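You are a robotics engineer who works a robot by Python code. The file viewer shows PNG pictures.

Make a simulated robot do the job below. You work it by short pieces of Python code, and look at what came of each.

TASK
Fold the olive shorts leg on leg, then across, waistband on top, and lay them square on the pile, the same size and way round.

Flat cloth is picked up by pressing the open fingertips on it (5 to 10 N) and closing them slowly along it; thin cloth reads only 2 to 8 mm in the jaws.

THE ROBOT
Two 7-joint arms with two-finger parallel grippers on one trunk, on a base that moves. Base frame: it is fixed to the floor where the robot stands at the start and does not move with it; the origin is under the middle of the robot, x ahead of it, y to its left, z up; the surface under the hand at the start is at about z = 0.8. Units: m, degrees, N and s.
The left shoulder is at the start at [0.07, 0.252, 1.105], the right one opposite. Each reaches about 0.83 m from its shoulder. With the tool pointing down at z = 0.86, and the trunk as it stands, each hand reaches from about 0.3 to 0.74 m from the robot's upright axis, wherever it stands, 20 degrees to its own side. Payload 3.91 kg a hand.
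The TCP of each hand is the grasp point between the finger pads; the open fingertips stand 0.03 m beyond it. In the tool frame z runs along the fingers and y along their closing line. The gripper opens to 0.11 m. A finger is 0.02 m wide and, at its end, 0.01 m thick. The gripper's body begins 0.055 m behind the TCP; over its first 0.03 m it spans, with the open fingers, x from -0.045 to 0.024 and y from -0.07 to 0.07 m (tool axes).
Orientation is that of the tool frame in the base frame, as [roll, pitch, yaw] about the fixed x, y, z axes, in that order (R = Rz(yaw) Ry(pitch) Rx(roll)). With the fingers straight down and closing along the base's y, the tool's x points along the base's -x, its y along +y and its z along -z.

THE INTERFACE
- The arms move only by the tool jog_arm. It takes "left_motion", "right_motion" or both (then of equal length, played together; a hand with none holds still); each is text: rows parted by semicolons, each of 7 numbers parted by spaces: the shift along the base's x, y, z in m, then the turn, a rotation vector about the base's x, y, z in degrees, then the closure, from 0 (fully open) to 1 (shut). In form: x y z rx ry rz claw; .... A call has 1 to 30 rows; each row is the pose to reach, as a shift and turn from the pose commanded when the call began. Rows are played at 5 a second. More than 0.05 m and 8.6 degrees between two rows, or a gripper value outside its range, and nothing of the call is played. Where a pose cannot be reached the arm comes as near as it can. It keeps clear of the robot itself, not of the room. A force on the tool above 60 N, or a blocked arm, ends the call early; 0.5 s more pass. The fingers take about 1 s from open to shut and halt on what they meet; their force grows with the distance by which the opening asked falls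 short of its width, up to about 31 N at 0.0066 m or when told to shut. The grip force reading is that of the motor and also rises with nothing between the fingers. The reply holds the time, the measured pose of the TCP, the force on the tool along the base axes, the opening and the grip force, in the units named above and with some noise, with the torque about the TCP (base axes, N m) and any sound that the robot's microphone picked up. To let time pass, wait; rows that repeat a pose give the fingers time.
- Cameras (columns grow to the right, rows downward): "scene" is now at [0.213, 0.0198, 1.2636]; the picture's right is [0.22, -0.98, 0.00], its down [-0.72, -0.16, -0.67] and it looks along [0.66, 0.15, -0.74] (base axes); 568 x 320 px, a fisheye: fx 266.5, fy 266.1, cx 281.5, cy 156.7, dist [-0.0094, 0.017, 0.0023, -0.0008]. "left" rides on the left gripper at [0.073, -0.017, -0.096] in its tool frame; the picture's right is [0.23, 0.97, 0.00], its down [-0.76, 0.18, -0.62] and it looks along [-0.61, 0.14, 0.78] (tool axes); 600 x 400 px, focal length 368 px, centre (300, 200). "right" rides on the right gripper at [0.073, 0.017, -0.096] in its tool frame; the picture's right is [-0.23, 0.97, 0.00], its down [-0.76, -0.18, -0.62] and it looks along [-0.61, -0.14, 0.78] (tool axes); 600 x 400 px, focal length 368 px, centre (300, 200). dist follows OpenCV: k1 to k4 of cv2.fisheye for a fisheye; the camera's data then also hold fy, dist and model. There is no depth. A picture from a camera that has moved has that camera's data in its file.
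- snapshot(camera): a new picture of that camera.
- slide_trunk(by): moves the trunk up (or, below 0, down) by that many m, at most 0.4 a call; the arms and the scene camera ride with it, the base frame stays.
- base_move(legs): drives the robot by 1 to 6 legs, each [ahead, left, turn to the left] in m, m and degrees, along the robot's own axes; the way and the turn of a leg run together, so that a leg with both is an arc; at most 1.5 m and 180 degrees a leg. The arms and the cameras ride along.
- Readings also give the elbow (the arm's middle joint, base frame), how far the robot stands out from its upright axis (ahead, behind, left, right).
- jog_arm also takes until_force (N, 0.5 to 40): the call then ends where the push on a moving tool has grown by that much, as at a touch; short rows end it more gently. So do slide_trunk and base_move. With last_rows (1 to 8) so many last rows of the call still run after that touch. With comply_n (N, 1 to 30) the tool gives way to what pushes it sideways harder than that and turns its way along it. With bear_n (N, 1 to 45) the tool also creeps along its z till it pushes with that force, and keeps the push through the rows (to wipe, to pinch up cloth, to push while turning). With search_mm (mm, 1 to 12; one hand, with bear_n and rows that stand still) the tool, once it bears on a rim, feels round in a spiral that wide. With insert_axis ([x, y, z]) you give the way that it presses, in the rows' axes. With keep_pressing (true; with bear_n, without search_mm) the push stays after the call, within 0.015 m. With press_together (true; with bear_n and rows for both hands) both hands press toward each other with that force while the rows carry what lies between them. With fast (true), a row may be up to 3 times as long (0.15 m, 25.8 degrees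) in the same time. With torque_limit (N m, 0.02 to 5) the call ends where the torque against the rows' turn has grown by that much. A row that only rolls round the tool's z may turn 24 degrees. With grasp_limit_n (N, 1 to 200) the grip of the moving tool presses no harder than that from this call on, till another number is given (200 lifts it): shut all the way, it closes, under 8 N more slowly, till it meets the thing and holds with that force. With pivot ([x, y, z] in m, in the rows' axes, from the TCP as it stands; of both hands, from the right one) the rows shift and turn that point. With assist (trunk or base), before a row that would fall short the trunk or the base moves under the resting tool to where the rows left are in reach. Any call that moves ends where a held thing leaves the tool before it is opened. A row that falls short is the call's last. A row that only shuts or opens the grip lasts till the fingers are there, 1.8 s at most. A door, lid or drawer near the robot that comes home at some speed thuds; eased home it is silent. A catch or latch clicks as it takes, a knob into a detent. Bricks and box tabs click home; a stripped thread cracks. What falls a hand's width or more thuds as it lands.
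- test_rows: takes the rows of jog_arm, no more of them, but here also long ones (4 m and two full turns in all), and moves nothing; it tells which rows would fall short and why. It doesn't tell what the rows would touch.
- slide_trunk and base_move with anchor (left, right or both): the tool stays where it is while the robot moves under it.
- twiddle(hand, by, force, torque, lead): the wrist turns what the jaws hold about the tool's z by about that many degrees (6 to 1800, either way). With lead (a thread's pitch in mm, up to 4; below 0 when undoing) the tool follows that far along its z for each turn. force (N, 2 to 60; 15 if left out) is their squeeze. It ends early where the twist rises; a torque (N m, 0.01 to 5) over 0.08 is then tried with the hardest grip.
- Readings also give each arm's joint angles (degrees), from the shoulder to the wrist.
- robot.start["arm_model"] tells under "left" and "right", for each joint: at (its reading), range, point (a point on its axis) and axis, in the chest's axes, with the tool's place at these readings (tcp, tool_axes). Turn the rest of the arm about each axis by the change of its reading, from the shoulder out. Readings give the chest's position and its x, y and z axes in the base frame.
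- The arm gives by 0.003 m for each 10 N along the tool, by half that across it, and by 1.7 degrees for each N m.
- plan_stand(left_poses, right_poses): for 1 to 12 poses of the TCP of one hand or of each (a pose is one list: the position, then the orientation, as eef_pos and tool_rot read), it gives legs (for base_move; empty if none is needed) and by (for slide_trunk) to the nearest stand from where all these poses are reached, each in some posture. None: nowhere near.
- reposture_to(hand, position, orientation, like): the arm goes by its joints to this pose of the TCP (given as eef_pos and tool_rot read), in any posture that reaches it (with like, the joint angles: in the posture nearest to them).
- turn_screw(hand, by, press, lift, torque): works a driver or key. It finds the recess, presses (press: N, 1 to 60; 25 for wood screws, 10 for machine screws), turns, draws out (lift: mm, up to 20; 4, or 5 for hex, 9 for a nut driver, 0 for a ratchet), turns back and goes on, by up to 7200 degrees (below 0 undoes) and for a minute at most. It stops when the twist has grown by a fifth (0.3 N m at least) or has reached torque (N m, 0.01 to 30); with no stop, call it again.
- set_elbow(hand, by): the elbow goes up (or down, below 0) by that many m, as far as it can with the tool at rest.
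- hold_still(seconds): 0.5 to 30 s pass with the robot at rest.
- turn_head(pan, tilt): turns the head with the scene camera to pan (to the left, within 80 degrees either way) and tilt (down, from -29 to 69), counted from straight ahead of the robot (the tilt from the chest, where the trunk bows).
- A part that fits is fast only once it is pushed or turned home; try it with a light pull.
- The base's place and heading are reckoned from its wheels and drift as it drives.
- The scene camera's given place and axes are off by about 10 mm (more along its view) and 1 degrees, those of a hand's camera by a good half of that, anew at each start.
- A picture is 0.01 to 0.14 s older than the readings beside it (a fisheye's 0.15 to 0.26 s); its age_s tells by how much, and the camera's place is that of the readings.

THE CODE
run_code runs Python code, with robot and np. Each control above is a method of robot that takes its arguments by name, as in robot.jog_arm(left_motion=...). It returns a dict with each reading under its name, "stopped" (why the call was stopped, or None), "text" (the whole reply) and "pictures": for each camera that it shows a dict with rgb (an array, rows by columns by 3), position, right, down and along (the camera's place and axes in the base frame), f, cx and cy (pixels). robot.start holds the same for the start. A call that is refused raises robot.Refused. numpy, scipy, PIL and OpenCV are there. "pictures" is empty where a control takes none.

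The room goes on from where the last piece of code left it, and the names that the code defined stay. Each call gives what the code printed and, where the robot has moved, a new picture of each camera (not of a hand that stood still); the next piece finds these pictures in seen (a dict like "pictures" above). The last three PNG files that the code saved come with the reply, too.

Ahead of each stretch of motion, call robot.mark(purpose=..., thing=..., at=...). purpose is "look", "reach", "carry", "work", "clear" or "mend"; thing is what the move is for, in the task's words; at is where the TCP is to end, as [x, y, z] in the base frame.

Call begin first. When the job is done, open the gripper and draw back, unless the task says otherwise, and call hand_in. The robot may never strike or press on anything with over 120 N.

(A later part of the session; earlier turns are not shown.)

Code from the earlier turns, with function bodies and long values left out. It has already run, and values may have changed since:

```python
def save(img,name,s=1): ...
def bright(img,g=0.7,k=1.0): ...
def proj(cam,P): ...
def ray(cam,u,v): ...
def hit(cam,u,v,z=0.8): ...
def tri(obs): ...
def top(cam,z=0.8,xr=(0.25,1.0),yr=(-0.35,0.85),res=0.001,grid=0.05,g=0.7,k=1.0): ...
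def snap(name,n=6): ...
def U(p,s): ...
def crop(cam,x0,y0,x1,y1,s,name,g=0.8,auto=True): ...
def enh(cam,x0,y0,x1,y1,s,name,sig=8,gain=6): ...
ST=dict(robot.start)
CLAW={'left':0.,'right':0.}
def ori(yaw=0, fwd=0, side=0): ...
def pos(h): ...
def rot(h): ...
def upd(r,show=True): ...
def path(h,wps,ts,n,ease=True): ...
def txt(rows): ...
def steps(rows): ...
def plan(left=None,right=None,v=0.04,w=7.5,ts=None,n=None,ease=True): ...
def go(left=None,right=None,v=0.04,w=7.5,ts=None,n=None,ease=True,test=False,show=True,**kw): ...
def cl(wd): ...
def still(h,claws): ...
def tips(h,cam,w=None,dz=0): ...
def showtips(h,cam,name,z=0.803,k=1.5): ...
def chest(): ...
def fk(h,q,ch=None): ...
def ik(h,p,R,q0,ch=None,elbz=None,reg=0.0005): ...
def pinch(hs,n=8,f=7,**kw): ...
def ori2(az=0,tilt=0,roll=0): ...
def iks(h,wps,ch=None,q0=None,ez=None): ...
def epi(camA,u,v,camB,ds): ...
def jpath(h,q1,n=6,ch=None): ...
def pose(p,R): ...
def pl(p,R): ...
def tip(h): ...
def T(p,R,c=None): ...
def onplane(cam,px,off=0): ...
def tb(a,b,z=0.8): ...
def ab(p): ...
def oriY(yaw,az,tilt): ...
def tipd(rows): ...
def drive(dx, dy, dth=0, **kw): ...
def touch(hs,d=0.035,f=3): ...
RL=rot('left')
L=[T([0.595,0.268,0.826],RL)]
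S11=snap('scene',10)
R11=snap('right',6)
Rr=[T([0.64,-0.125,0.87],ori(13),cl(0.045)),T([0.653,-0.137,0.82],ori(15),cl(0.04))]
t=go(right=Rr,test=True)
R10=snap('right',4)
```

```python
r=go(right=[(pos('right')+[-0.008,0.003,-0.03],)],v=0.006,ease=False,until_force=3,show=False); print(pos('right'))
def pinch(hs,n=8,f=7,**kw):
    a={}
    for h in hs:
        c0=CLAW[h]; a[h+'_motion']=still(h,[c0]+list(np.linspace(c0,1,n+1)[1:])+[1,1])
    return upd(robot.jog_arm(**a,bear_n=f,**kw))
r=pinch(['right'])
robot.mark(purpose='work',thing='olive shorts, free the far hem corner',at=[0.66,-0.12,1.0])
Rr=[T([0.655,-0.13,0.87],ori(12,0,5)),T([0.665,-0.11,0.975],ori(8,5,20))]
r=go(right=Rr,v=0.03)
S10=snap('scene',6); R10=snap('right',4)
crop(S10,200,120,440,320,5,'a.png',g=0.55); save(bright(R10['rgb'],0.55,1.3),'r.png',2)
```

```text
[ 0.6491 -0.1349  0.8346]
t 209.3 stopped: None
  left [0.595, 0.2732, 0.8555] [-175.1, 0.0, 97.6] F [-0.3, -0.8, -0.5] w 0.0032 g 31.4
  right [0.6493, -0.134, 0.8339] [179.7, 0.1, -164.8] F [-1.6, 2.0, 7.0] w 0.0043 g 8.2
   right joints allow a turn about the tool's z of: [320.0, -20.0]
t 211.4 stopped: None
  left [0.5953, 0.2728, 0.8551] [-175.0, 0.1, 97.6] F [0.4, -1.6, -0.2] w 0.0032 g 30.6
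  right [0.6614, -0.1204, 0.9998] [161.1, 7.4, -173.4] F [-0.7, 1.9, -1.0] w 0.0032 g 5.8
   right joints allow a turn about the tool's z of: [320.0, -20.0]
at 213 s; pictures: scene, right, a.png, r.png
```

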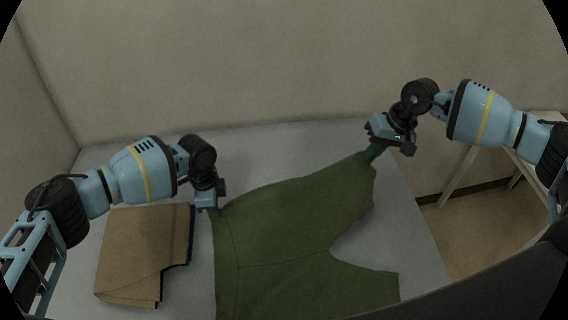

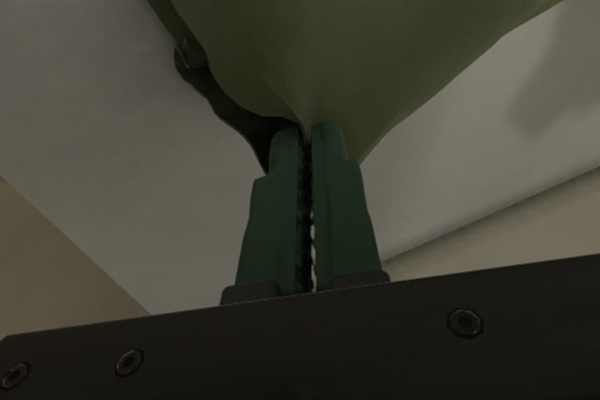

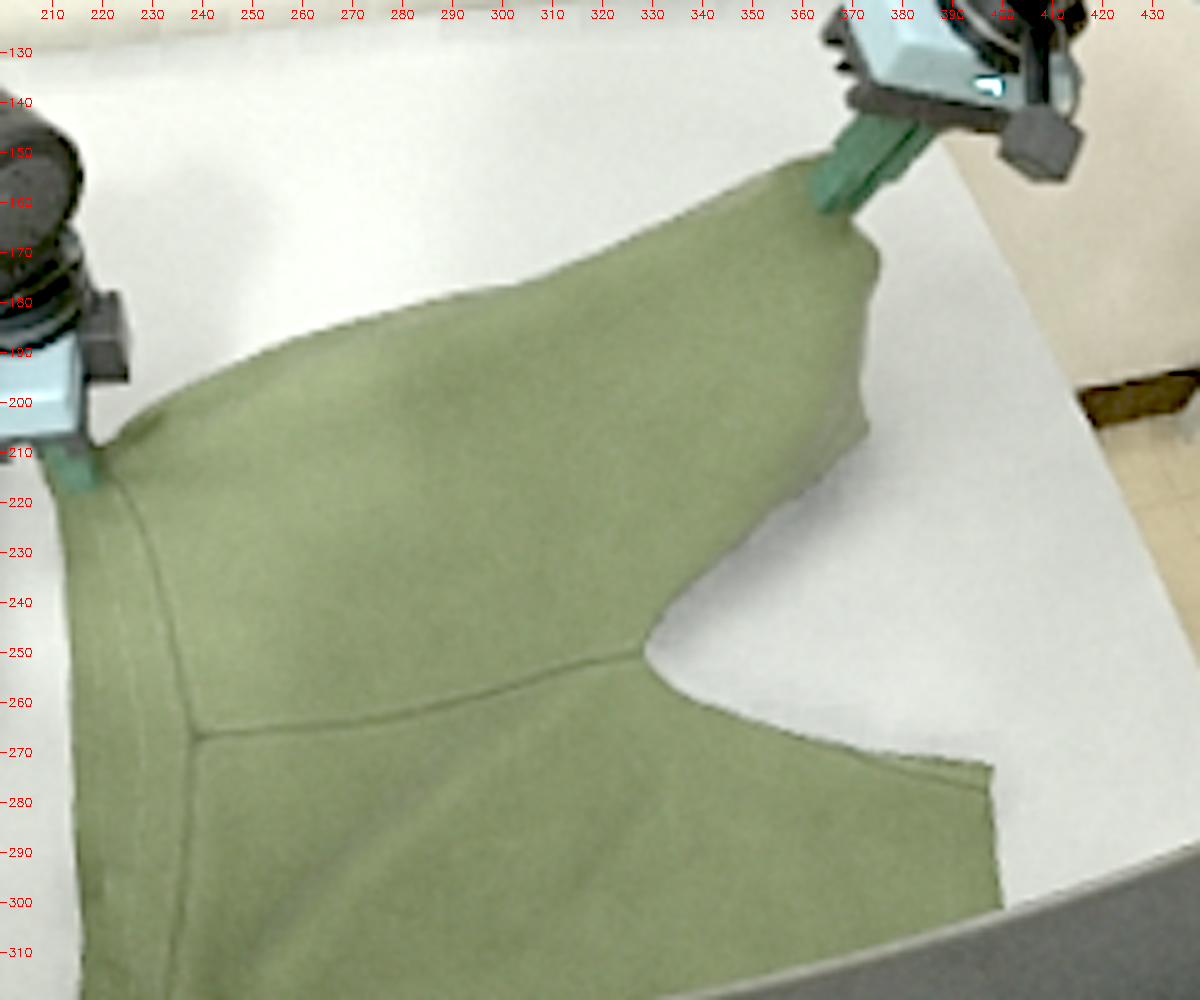

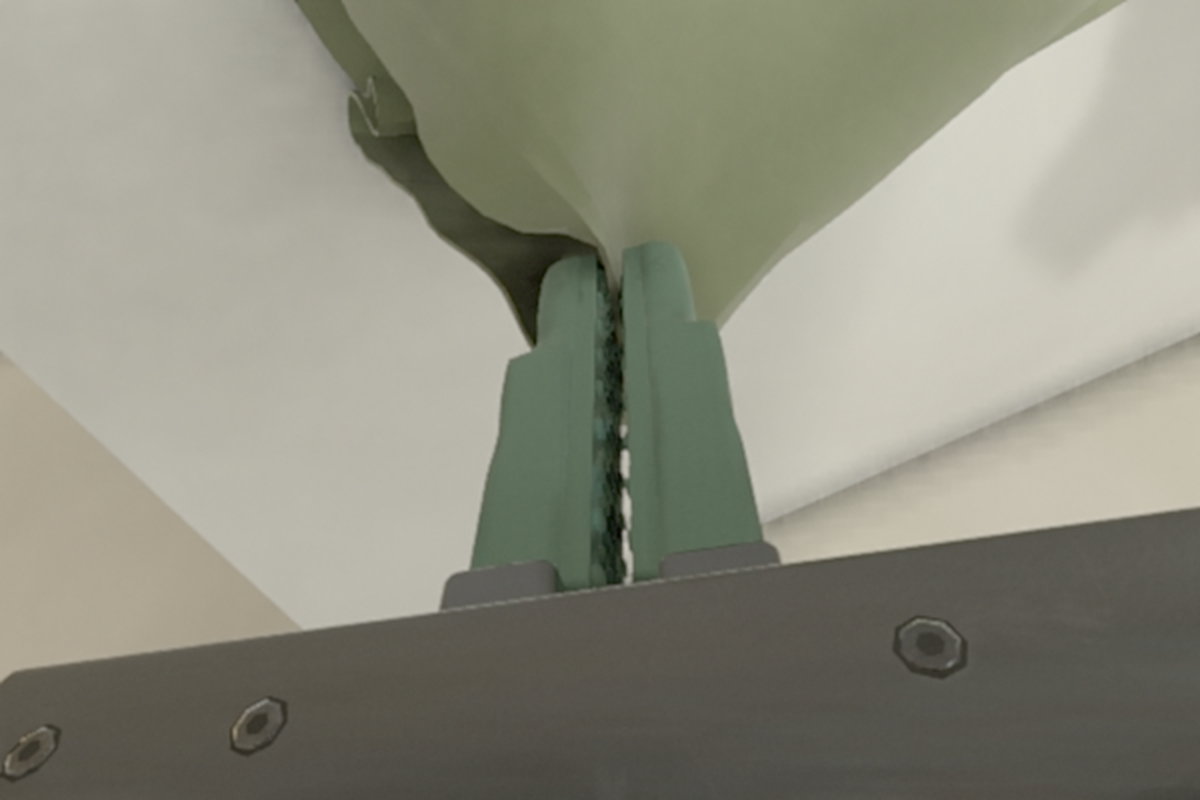

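```python
Rr=[T([0.645,-0.112,0.935],ori(8,5,18)),T([0.60,-0.12,0.875],ori(8,0,15)),T([0.575,-0.125,0.85],ori(8,0,15))]
r=go(right=Rr,v=0.025)
S10=snap('scene',8); R10=snap('right',6)
crop(S10,200,120,440,320,5,'a.png',g=0.55); save(bright(R10['rgb'],0.55,1.3),'r.png',2)
```

```text
t 214.8 stopped: None
  left [0.5955, 0.2731, 0.8554] [-175.0, 0.0, 97.6] F [0.1, -0.4, -0.6] w 0.0032 g 31.3
  right [0.575, -0.134, 0.88] [165.0, 2.2, -172.4] F [0.3, 0.3, 0.0] w 0.003 g 5.0
   right joints allow a turn about the tool's z of: [310.0, -30.0]
at 215 s; pictures: scene, right, a.png, r.png
```

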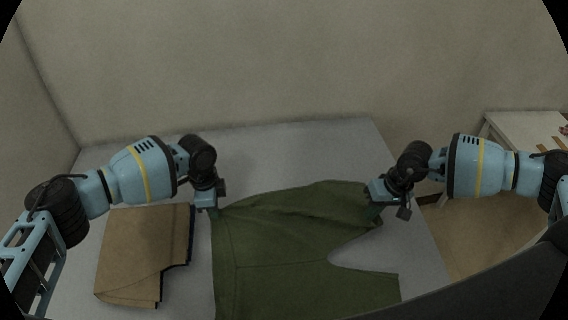

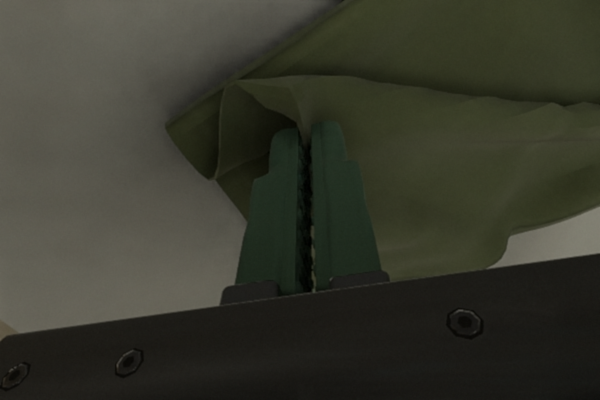

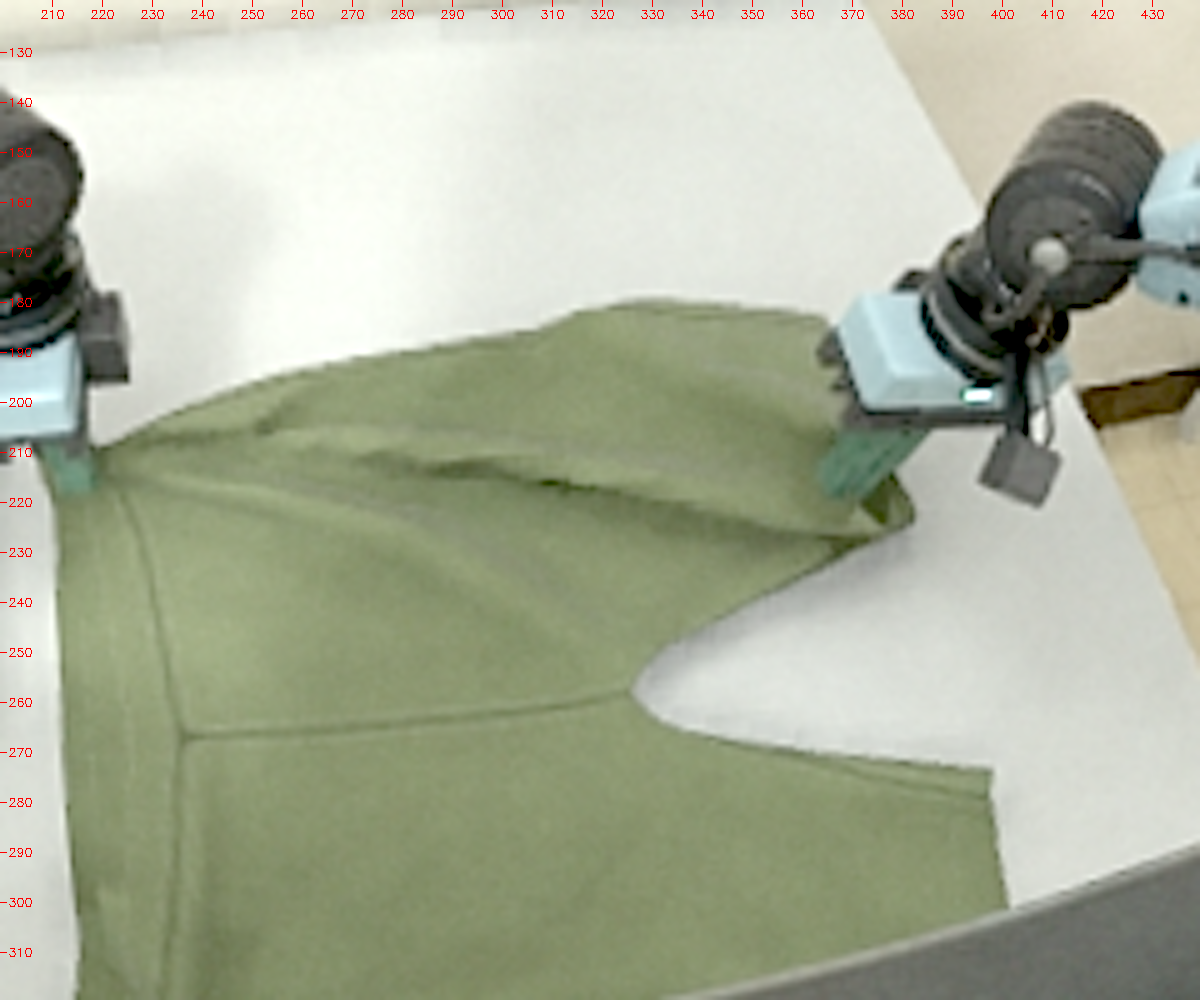

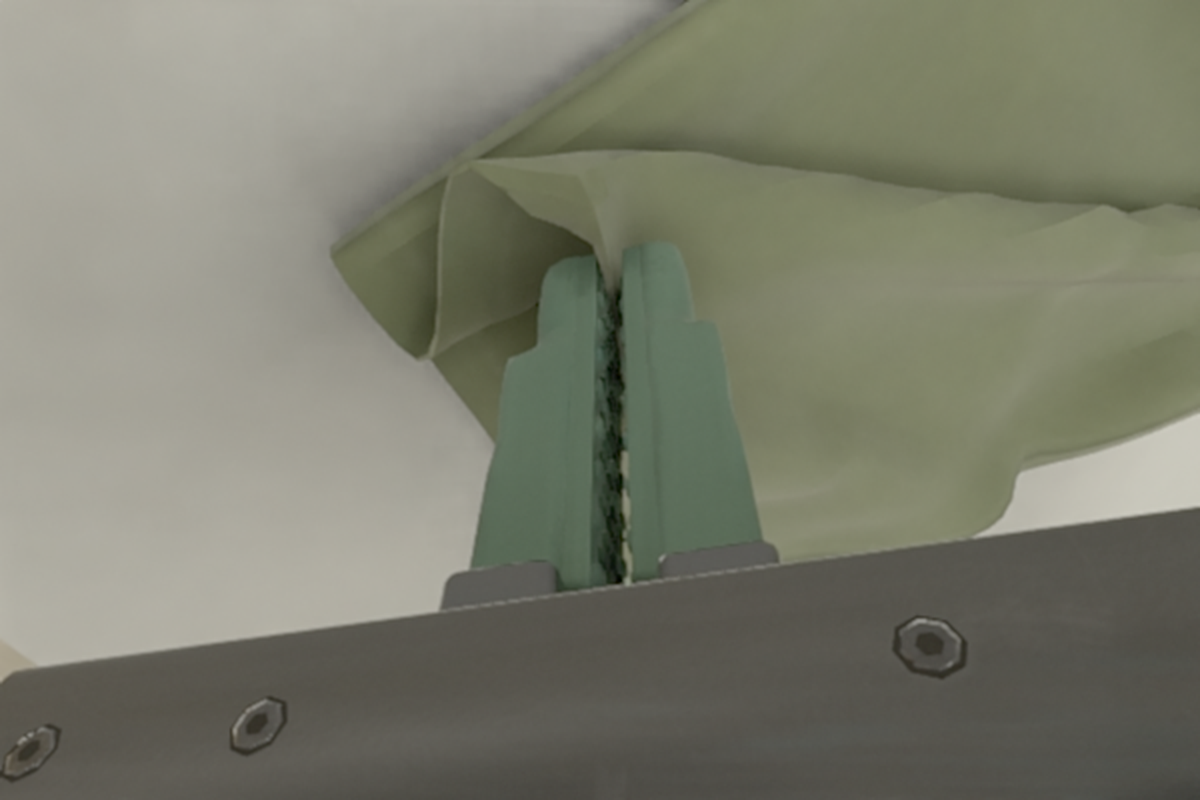

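```python
robot.mark(purpose='reach',thing='olive shorts, far hem corner',at=[0.72,-0.12,0.84])
r=upd(robot.jog_arm(right_motion=still('right',[cl(0.025),cl(0.03)])),show=False)
Rr=[T([0.58,-0.135,0.89],ori(8,0,12),cl(0.05)),T([0.64,-0.13,0.93],ori(5,0,0),cl(0.07))]
r=go(right=Rr,v=0.035)
S10=snap('scene',8); R10=snap('right',8)
save(bright(R10['rgb'],0.55,1.3),'r.png',2)
save(np.hstack([top(S10,0.805,(0.28,1.0),(-0.37,0.42),0.001,g=0.55),top(R10,0.805,(0.28,1.0),(-0.37,0.42),0.001,g=0.55)]),'t.png')
```

```text
t 217.0 stopped: None
  left [0.5956, 0.2732, 0.8552] [-175.0, 0.0, 97.6] F [0.2, -0.5, -0.5] w 0.0032 g 30.8
  right [0.64, -0.1293, 0.9602] [179.9, -0.2, -175.0] F [0.0, 0.1, 0.1] w 0.07 g 0.1
   right joints allow a turn about the tool's z of: [300.0, -40.0]
at 217 s; pictures: scene, right, r.png, t.png
```

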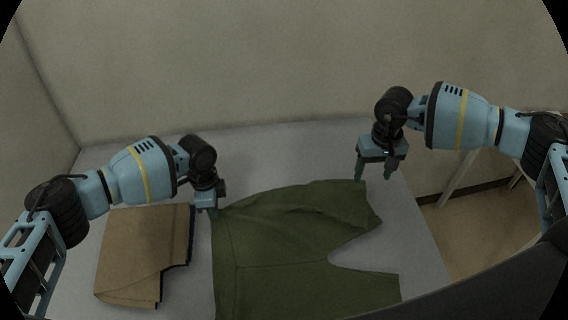

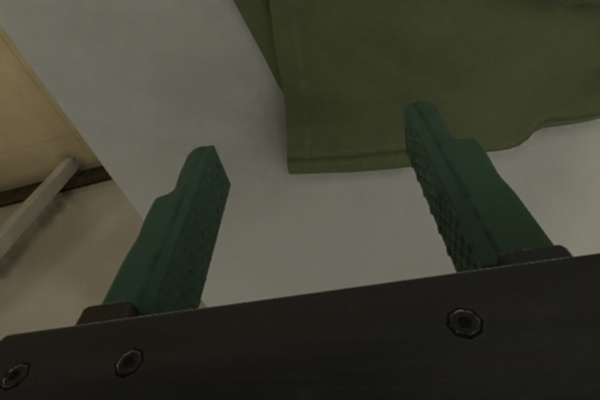

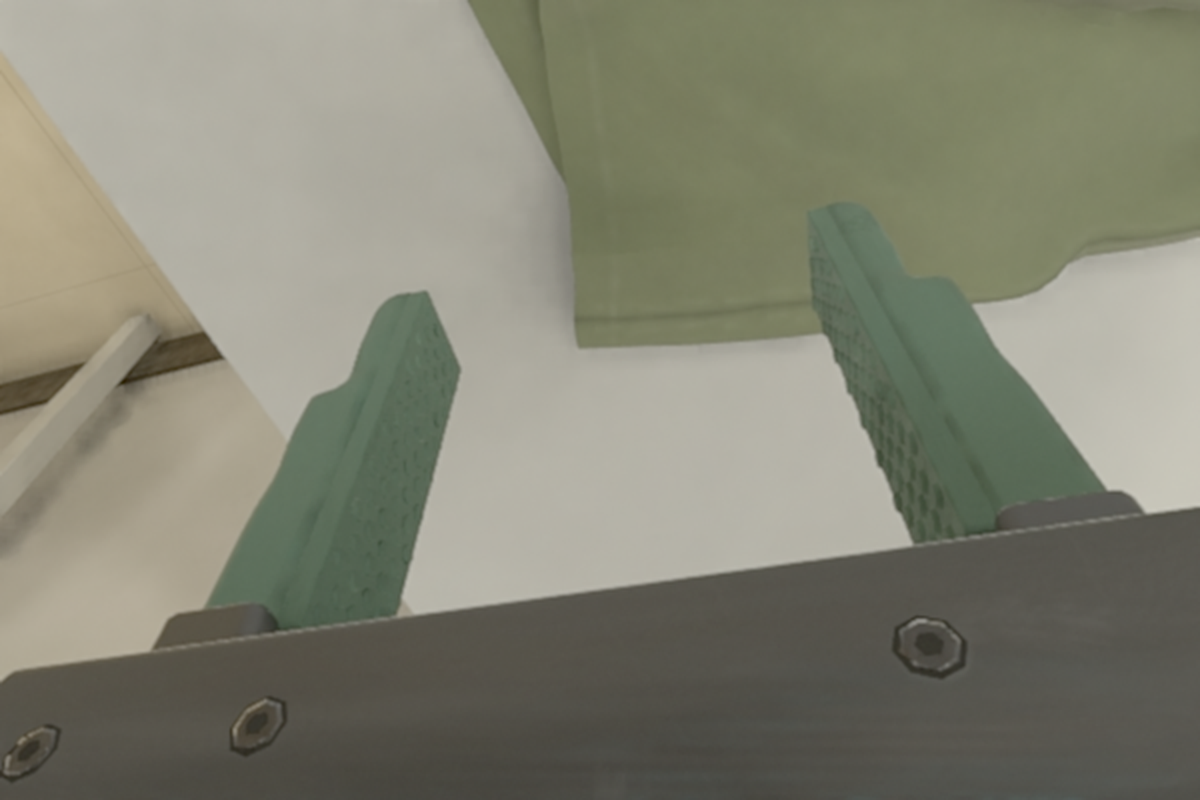

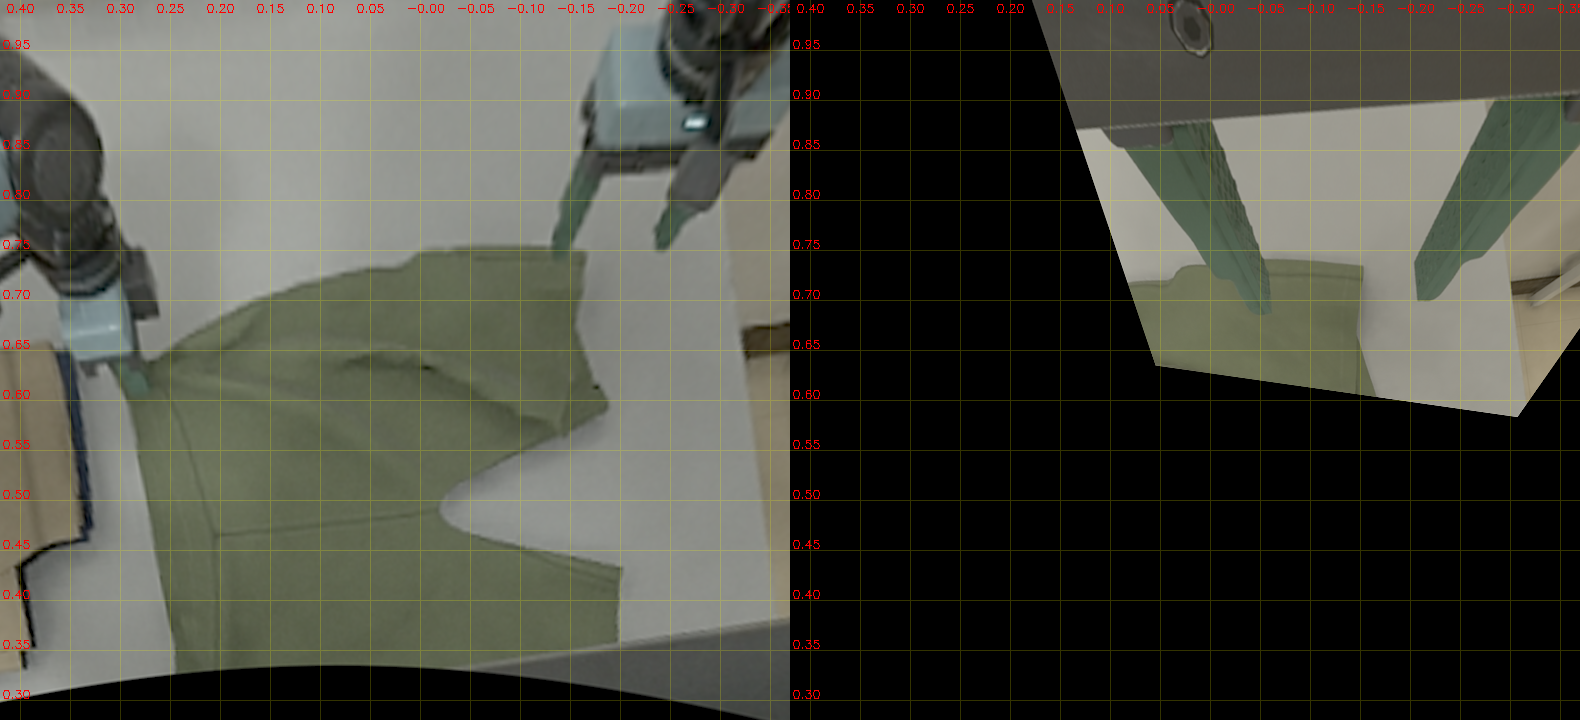

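```python
print(hit(R10,290,173,0.804),hit(R10,400,168,0.804),hit(R10,284,100,0.804))
Rr=[T([0.70,-0.13,0.885],ori(-60),cl(0.05)),T([0.719,-0.131,0.825],ori(-86),cl(0.042))]
iks('right',Rr); t=go(right=Rr,test=True)
if 'every row' in t['text']:
    r=go(right=Rr,v=0.035,w=8.3)
    R12=snap('right',4); showtips('right',R12,'r.png',k=1.3)
```

```text
[ 0.73472301 -0.15195272  0.804     ] [ 0.74256555 -0.0620035   0.804     ] [ 0.6715645  -0.14623461  0.804     ]
right [ 0.7   -0.13   0.915] [  90.   38. -103.   70.  -90.   71.  -79.] err 0.0 elb [ 0.46 -0.3   1.21]
right [ 0.719 -0.131  0.855] [  83.   31. -103.   55.  -89.   66.  -60.] err 0.0 elb [ 0.47 -0.26  1.17]
16 rows; every row is in reach
t 220.4 stopped: None
  left [0.5956, 0.273, 0.8554] [-175.0, 0.0, 97.6] F [0.0, -0.3, -0.5] w 0.0032 g 31.0
  right [0.7196, -0.1311, 0.854] [-179.9, 0.2, 94.0] F [0.4, 0.5, 0.2] w 0.043 g 0.2
   right joints allow a turn about the tool's z of: [230.0, -110.0]
at 220 s; pictures: scene, right, r.png
```

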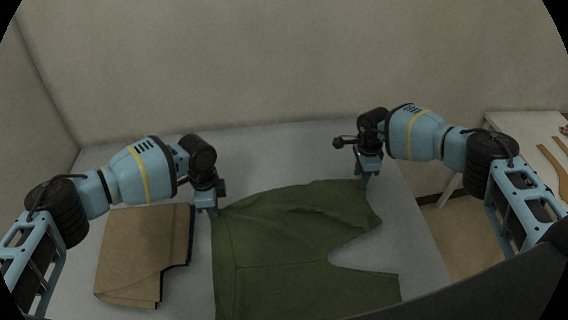

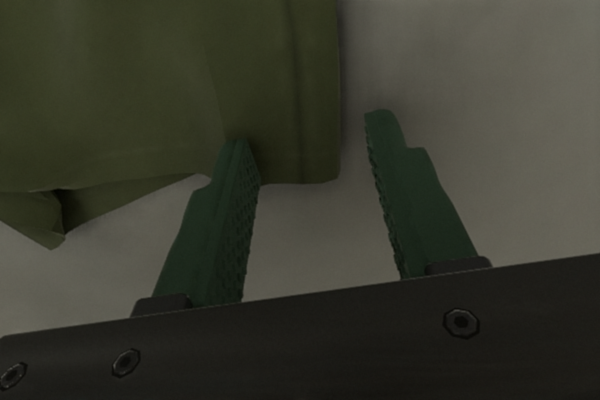

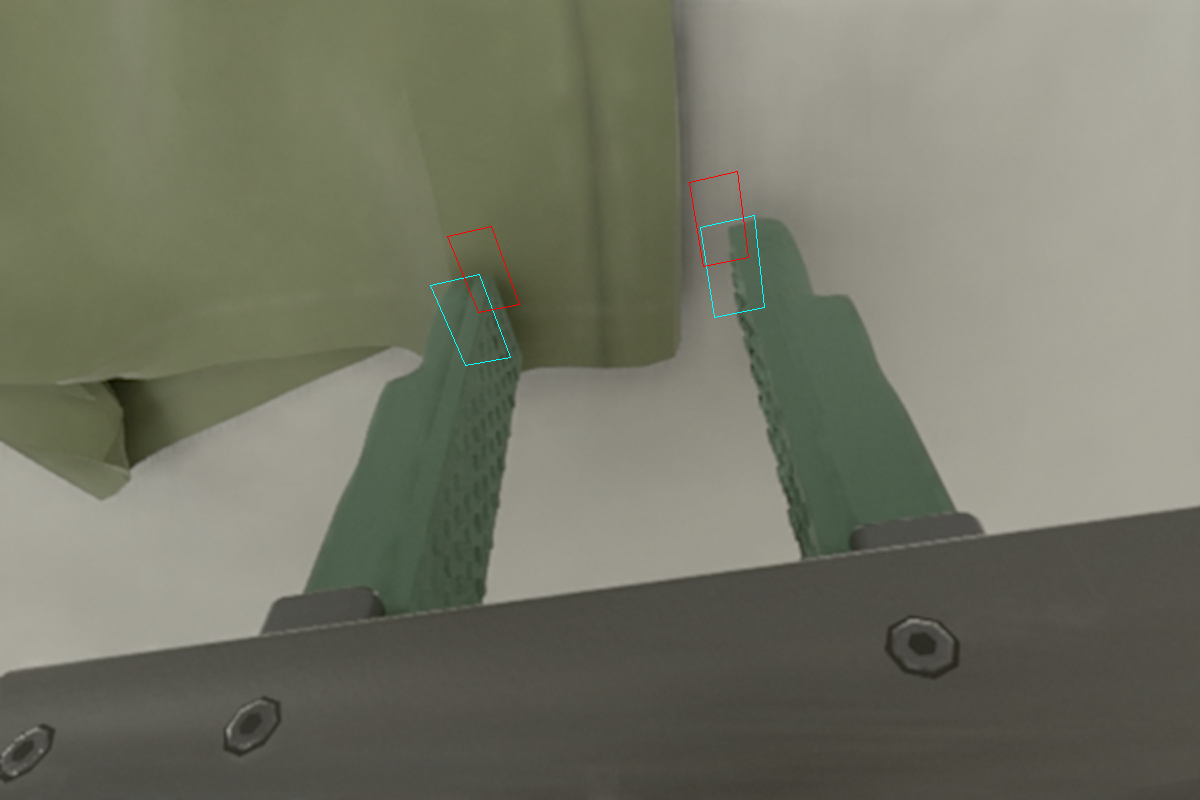

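```python
def pinch(hs,f=7,n=6,**kw):
    a={}
    for h in hs:
        c0=CLAW[h]; a[h+'_motion']=still(h,[c0]+list(np.linspace(c0,cl(0.011),n+1)[1:])+[1,1,1])
    return upd(robot.jog_arm(**a,bear_n=f,**kw))
r=go(right=[(pos('right')+[-0.005,-0.003,-0.012],),(pos('right')+[-0.005,-0.003,-0.032],)],v=0.006,ease=False,until_force=3,show=False); print(pos('right'))
r=pinch(['right'])
R12=snap('right',4); save(bright(R12['rgb'],0.55,1.3),'r.png',2)
print(ab(tip('left')),ab(tip('right')),np.linalg.norm(tip('left')-tip('right')))
```

```text
[ 0.7144 -0.135   0.8363]
t 229.4 stopped: None
  left [0.595, 0.2729, 0.8554] [-175.1, 0.0, 97.6] F [0.2, -0.3, -0.3] w 0.0032 g 31.0
  right [0.7146, -0.1341, 0.8355] [-180.0, 0.2, 93.8] F [0.4, 0.2, 6.9] w 0.003 g 5.3
   right joints allow a turn about the tool's z of: [230.0, -110.0]
[0.308 0.596] [0.377 0.177] 0.42518053920674476
at 229 s; pictures: scene, right, r.png
```

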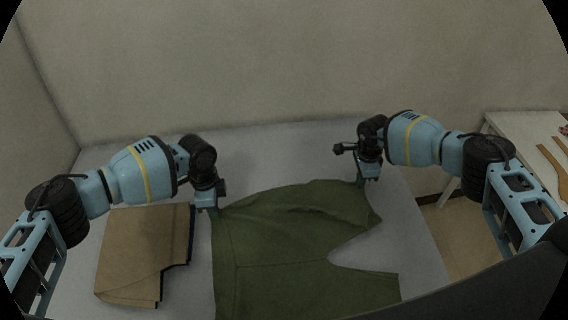

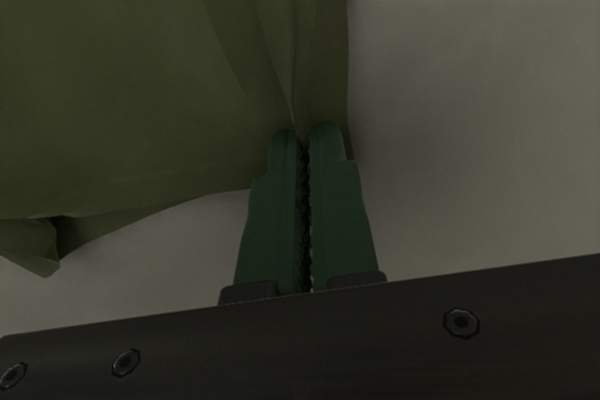

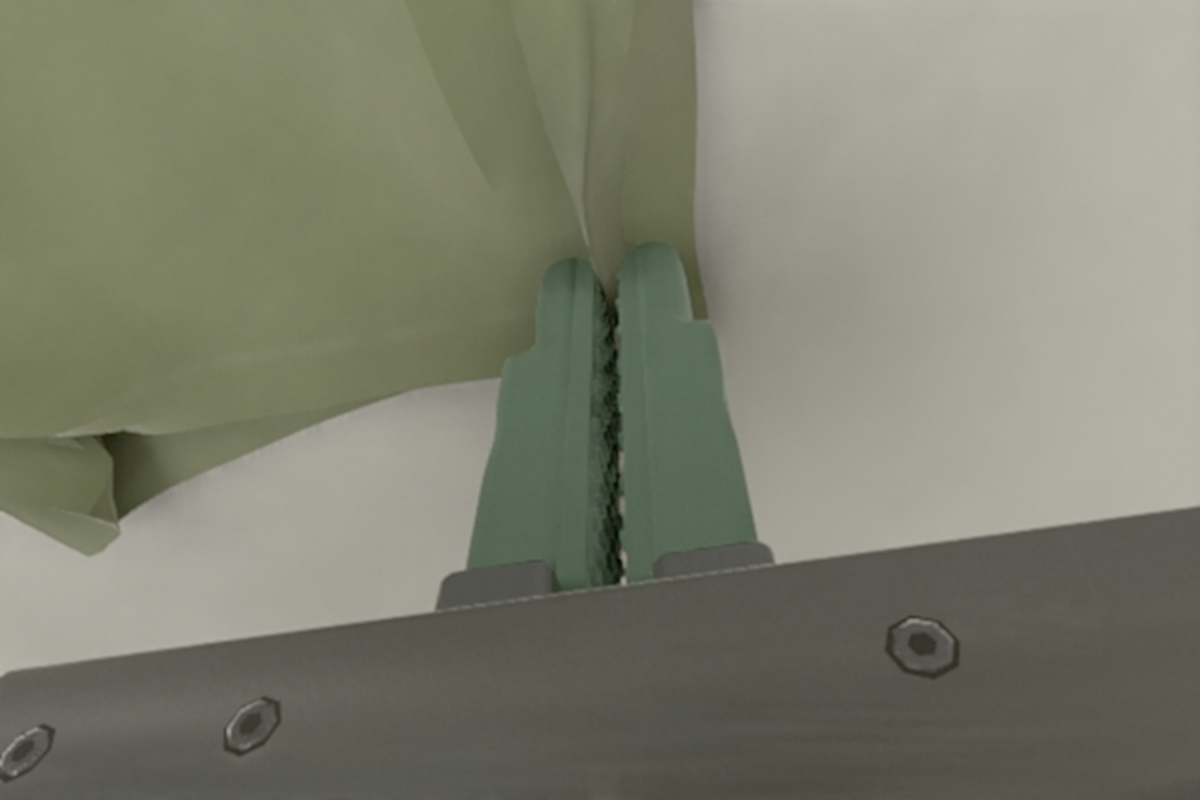

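```python
robot.mark(purpose='work',thing='olive shorts, draw them flat onto the table',at=[0.86,-0.11,0.98])
L=[T(tb(0.315,0.596,0.835),oriY(-83,7,0)),T(tb(0.38,0.597,0.862),oriY(-83,7,14)),T(tb(0.452,0.598,0.888),oriY(-83,7,27))]
Rr=[T(tb(0.432,0.188,0.87),oriY(-84,7,6)),T(tb(0.492,0.19,0.92),oriY(-83,7,24)),T(tb(0.555,0.192,0.965),oriY(-83,7,44))]
iks('left',L); iks('right',Rr); t=go(left=L,right=Rr,test=True); print(tipd(plan(L,Rr,v=0.02)))
if 'every row' in t['text']:
    r=go(left=L,right=Rr,v=0.02,w=5)
    S12=snap('scene',8); save(bright(S12['rgb'],0.55,1.2),'s.png',2.6)
    save(top(S12,0.805,(0.28,1.0),(-0.37,0.42),0.0008,g=0.55),'t.png')
```

```text
left [0.599 0.274 0.865] [ 79.  20. -95.  72.  76. -74. -36.] err 0.0 elb [0.38 0.47 1.15]
left [0.656 0.282 0.891] [ 82.  19. -96.  71.  67. -66. -34.] err 0.0 elb [0.38 0.47 1.16]
left [0.721 0.291 0.915] [ 83.  16. -96.  63.  59. -58. -33.] err 0.0 elb [0.39 0.45 1.17]
right [ 0.764 -0.117  0.9  ] [  86.   27. -101.   48.  -90.   66.  -65.] err 0.0 elb [ 0.48 -0.24  1.19]
right [ 0.815 -0.108  0.947] [  90.   30. -101.   56. -101.   53.  -57.] err 0.0 elb [ 0.48 -0.26  1.21]
right [ 0.868 -0.099  0.987] [  90.   30. -100.   56. -120.   38.  -44.] err 0.0 elb [ 0.48 -0.26  1.21]
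10 rows; every row is in reach
[0.424 0.423 0.423 0.423 0.424 0.425 0.427 0.428 0.427 0.426 0.426 0.426
 0.426 0.426 0.426 0.426]
t 233.3 stopped: None
  left [0.7221, 0.2916, 0.915] [153.3, 0.0, 97.0] F [0.0, -0.3, -0.7] w 0.0032 g 31.0
  right [0.8681, -0.0991, 0.9834] [136.3, 0.0, 97.3] F [-0.1, 0.5, -0.2] w 0.0027 g 4.2
   left joints allow a turn about the tool's z of: [140.0, -250.0] | right joints allow a turn about the tool's z of: [250.0, -140.0]
at 234 s; pictures: scene, right, left, s.png, t.png
```

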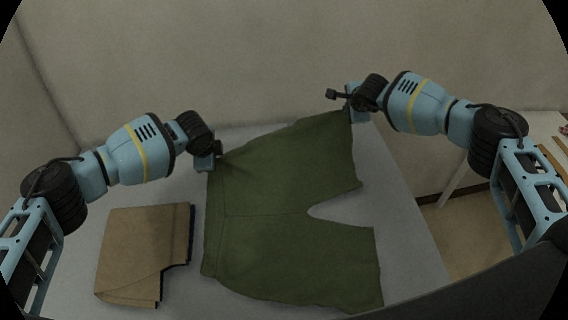

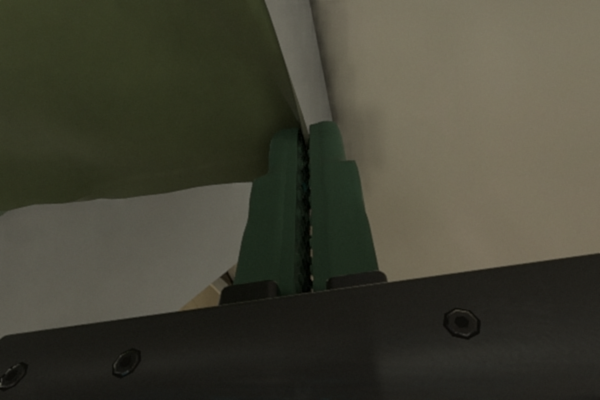

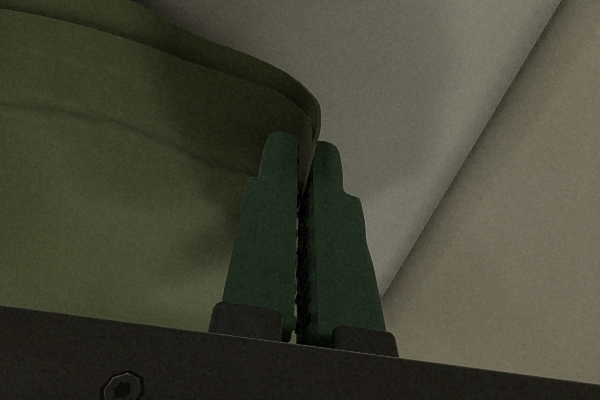

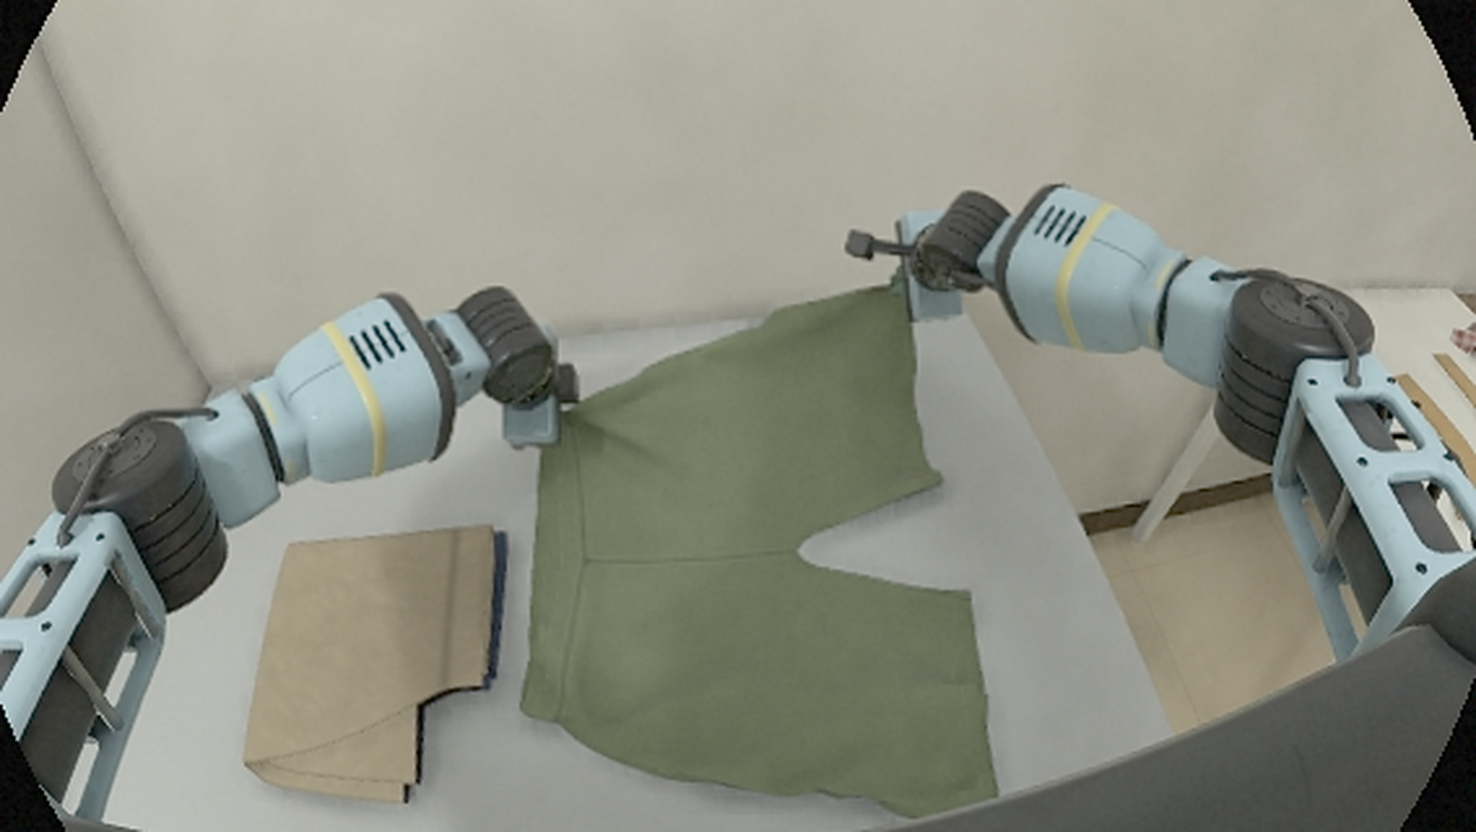

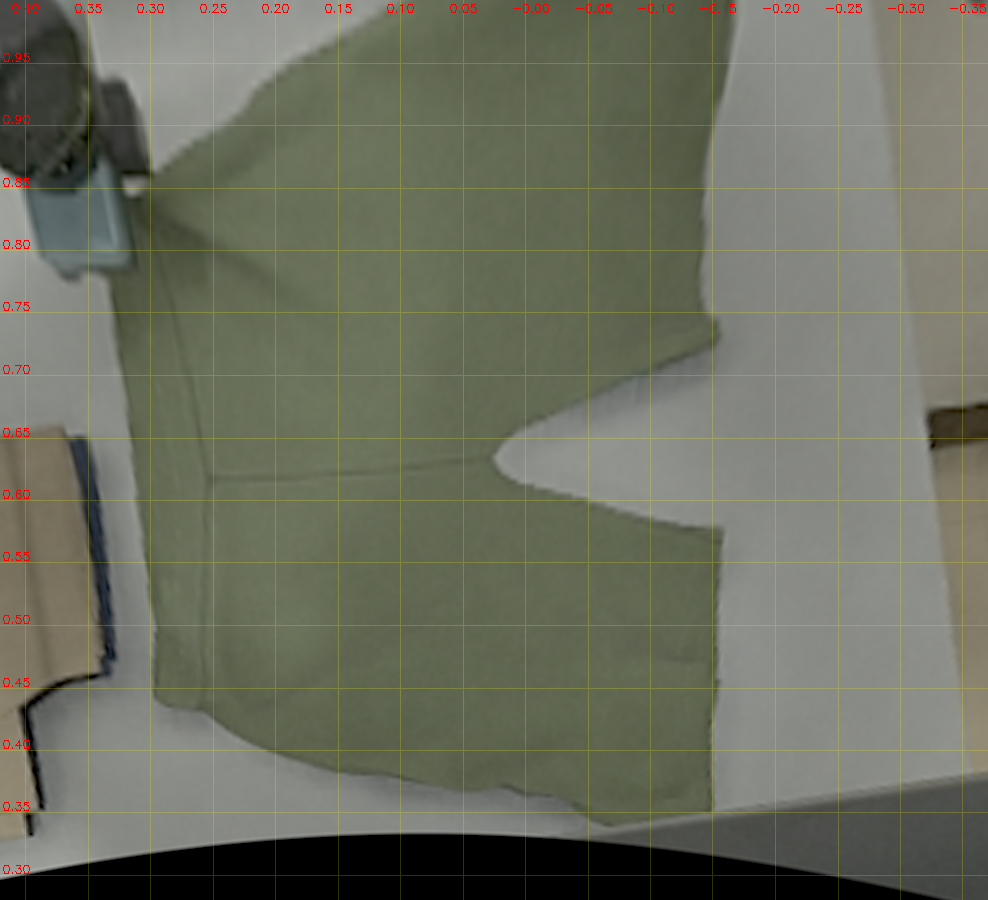

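```python
O=np.array([0.610,0.29,0]); us=np.array([0.065,-0.998,0]); ns=np.array([0.998,0.065,0])
def sp(s,n,z): p=O+s*us+n*ns; p[2]=z; return p
L=[];Rr=[]
for th,lean in((65,(16,30)),(95,(8,12)),(125,(10,10)),(150,(20,18)),(166,(28,24))):
    c,s=np.cos(np.radians(th)),np.sin(np.radians(th)); k=(th-37)/143
    L.append(T(sp(0.006+0.009*k,0.143*c,0.81+0.128*s),oriY(-85,4,lean[0])))
    Rr.append(T(sp(0.404,0.285*c,0.805+0.245*s),oriY(-85,4,lean[1])))
iks('left',L); iks('right',Rr); t=go(left=L,right=Rr,test=True); print(tipd(plan(L,Rr,v=0.035)))
if 'every row' in t['text']:
    robot.mark(purpose='work',thing='olive shorts, fold leg on leg',at=[float(x) for x in Rr[-1][0]])
    r=go(left=L,right=Rr,v=0.035)
    S12=snap('scene',6); L12=snap('left',4); R12=snap('right',4)
    save(bright(S12['rgb'],0.55,1.2),'s.png',2.6); save(bright(R12['rgb'],0.55,1.3),'r.png',2); save(bright(L12['rgb'],0.55,1.6),'l.png',2)
```

```text
left [0.663 0.286 0.955] [ 87.  22. -94.  77.  69. -71. -35.] err 0.0 elb [0.38 0.48 1.19]
left [0.594 0.279 0.967] [ 88.  28. -93.  90.  74. -78. -29.] err 0.0 elb [0.37 0.51 1.2 ]
left [0.524 0.273 0.944] [ 85.  33. -96. 107.  66. -78. -16.] err 0.0 elb [0.35 0.54 1.19]
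left [0.477 0.268 0.902] [  78.   37. -100.  119.   44.  -77.   -3.] err 0.0 elb [0.32 0.55 1.15]
left [0.458 0.266 0.867] [  71.   37. -105.  121.   26.  -77.    5.] err 0.0 elb [0.31 0.55 1.12]
right [ 0.742 -0.106  1.053] [ 102.   46. -103.   92. -113.   62.  -33.] err 0.0 elb [ 0.44 -0.34  1.27]
right [ 0.605 -0.115  1.078] [ 109.   55. -102.  112.  -96.   79.  -29.] err 0.0 elb [ 0.41 -0.38  1.29]
right [ 0.468 -0.124  1.035] [ 105.   66. -105.  140. -105.   80.  -11.] err 0.0 elb [ 0.37 -0.42  1.27]
right [ 0.381 -0.13   0.956] [ 111.   56. -139.  144. -130.   65.   11.] err 0.0371 elb [ 0.4  -0.39  1.28]
right [ 0.348 -0.132  0.892] [  89.   50. -142.  144. -164.   77.   30.] err 0.0321 elb [ 0.42 -0.37  1.2 ]
21 rows; right hand would fall short: row 15, 16, 17, 18, 19, 20, 21 (row 15: joint 4 at its end (1 is at the shoulder); short by 0.022 m and 2.0 degrees; the last pose is in reach with the trunk moved by -0.5 m; with assist the robot looks for a place from which the rows are in reach)
[0.424 0.422 0.42  0.418 0.416 0.415 0.413 0.411 0.411 0.41  0.41  0.41
 0.41  0.41  0.411 0.411 0.412 0.412 0.413 0.413 0.414 0.414 0.414 0.414]
at 234 s; pictures: scene
```

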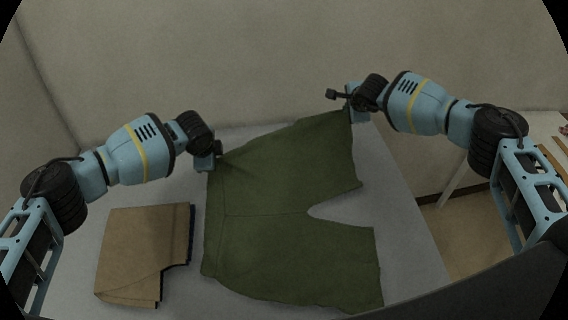

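```python
L=[T(sp(0.007,0.095,0.912),oriY(-85,4,20)),T(sp(0.009,0.06,0.928),oriY(-85,4,14))]
Rr=[T(sp(0.405,0.16,1.015),oriY(-85,4,32)),T(sp(0.406,0.06,1.04),oriY(-85,4,18))]
t=go(left=L,right=Rr,test=True)
assert 'every row' in t['text']
robot.mark(purpose='work',thing='olive shorts, fold leg on leg',at=[float(x) for x in sp(0.404,-0.29,0.85)])
r=go(left=L,right=Rr,v=0.035,show=False)
r=drive(*(-0.13*ns[:2]))
L=[T(sp(0.013,-0.11,0.89),oriY(-85,4,22)),T(sp(0.015,-0.135,0.85),oriY(-85,4,30))]
Rr=[T(sp(0.405,-0.19,0.975),oriY(-85,4,20)),T(sp(0.404,-0.272,0.87),oriY(-85,4,28))]
iks('left',L); iks('right',Rr); t=go(left=L,right=Rr,test=True)
if 'every row' in t['text']:
    r=go(left=L,right=Rr,v=0.03)
    S12=snap('scene',6); L12=snap('left',4); R12=snap('right',4)
    save(bright(S12['rgb'],0.55,1.2),'s.png',2.6); save(bright(R12['rgb'],0.55,1.3),'r.png',2); save(bright(L12['rgb'],0.55,1.6),'l.png',2)
```

```text
7 rows; every row is in reach
t 237.7 stopped: None
  left [0.5359, 0.276, 0.9561] [165.9, 0.3, 95.0] F [0.2, -0.1, -0.7] w 0.0032 g 31.0
  right [0.5599, -0.1208, 1.0675] [161.8, 0.5, 95.0] F [0.2, 0.3, 0.0] w 0.0027 g 4.3
base [-0.0108, 0.0794, 8.4]
left [0.49  0.269 0.918] [ 83.  28. -96.  92.  55. -68. -21.] err 0.0 elb [0.24 0.5  1.17]
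left [0.461 0.265 0.876] [ 76.  30. -99.  98.  36. -65.  -9.] err 0.0 elb [0.22 0.51 1.14]
right [ 0.436 -0.127  1.003] [  99.   60. -105.  126. -118.   72.  -15.] err 0.0 elb [ 0.26 -0.41  1.25]
right [ 0.351 -0.132  0.896] [  79.   62. -113.  136. -157.   71.    6.] err 0.0 elb [ 0.24 -0.42  1.18]
9 rows; every row is in reach
t 241.0 stopped: None
  left [0.4598, 0.2649, 0.8763] [149.9, 0.5, 95.1] F [0.0, 0.3, -0.3] w 0.0032 g 30.5
  right [0.3493, -0.1316, 0.8968] [152.2, 0.6, 95.1] F [0.5, 0.0, 0.2] w 0.0027 g 4.3
   left joints allow a turn about the tool's z of: [200.0, -250.0] | right joints allow a turn about the tool's z of: [210.0, -200.0]
at 241 s; pictures: scene, right, left, s.png, r.png, l.png
```

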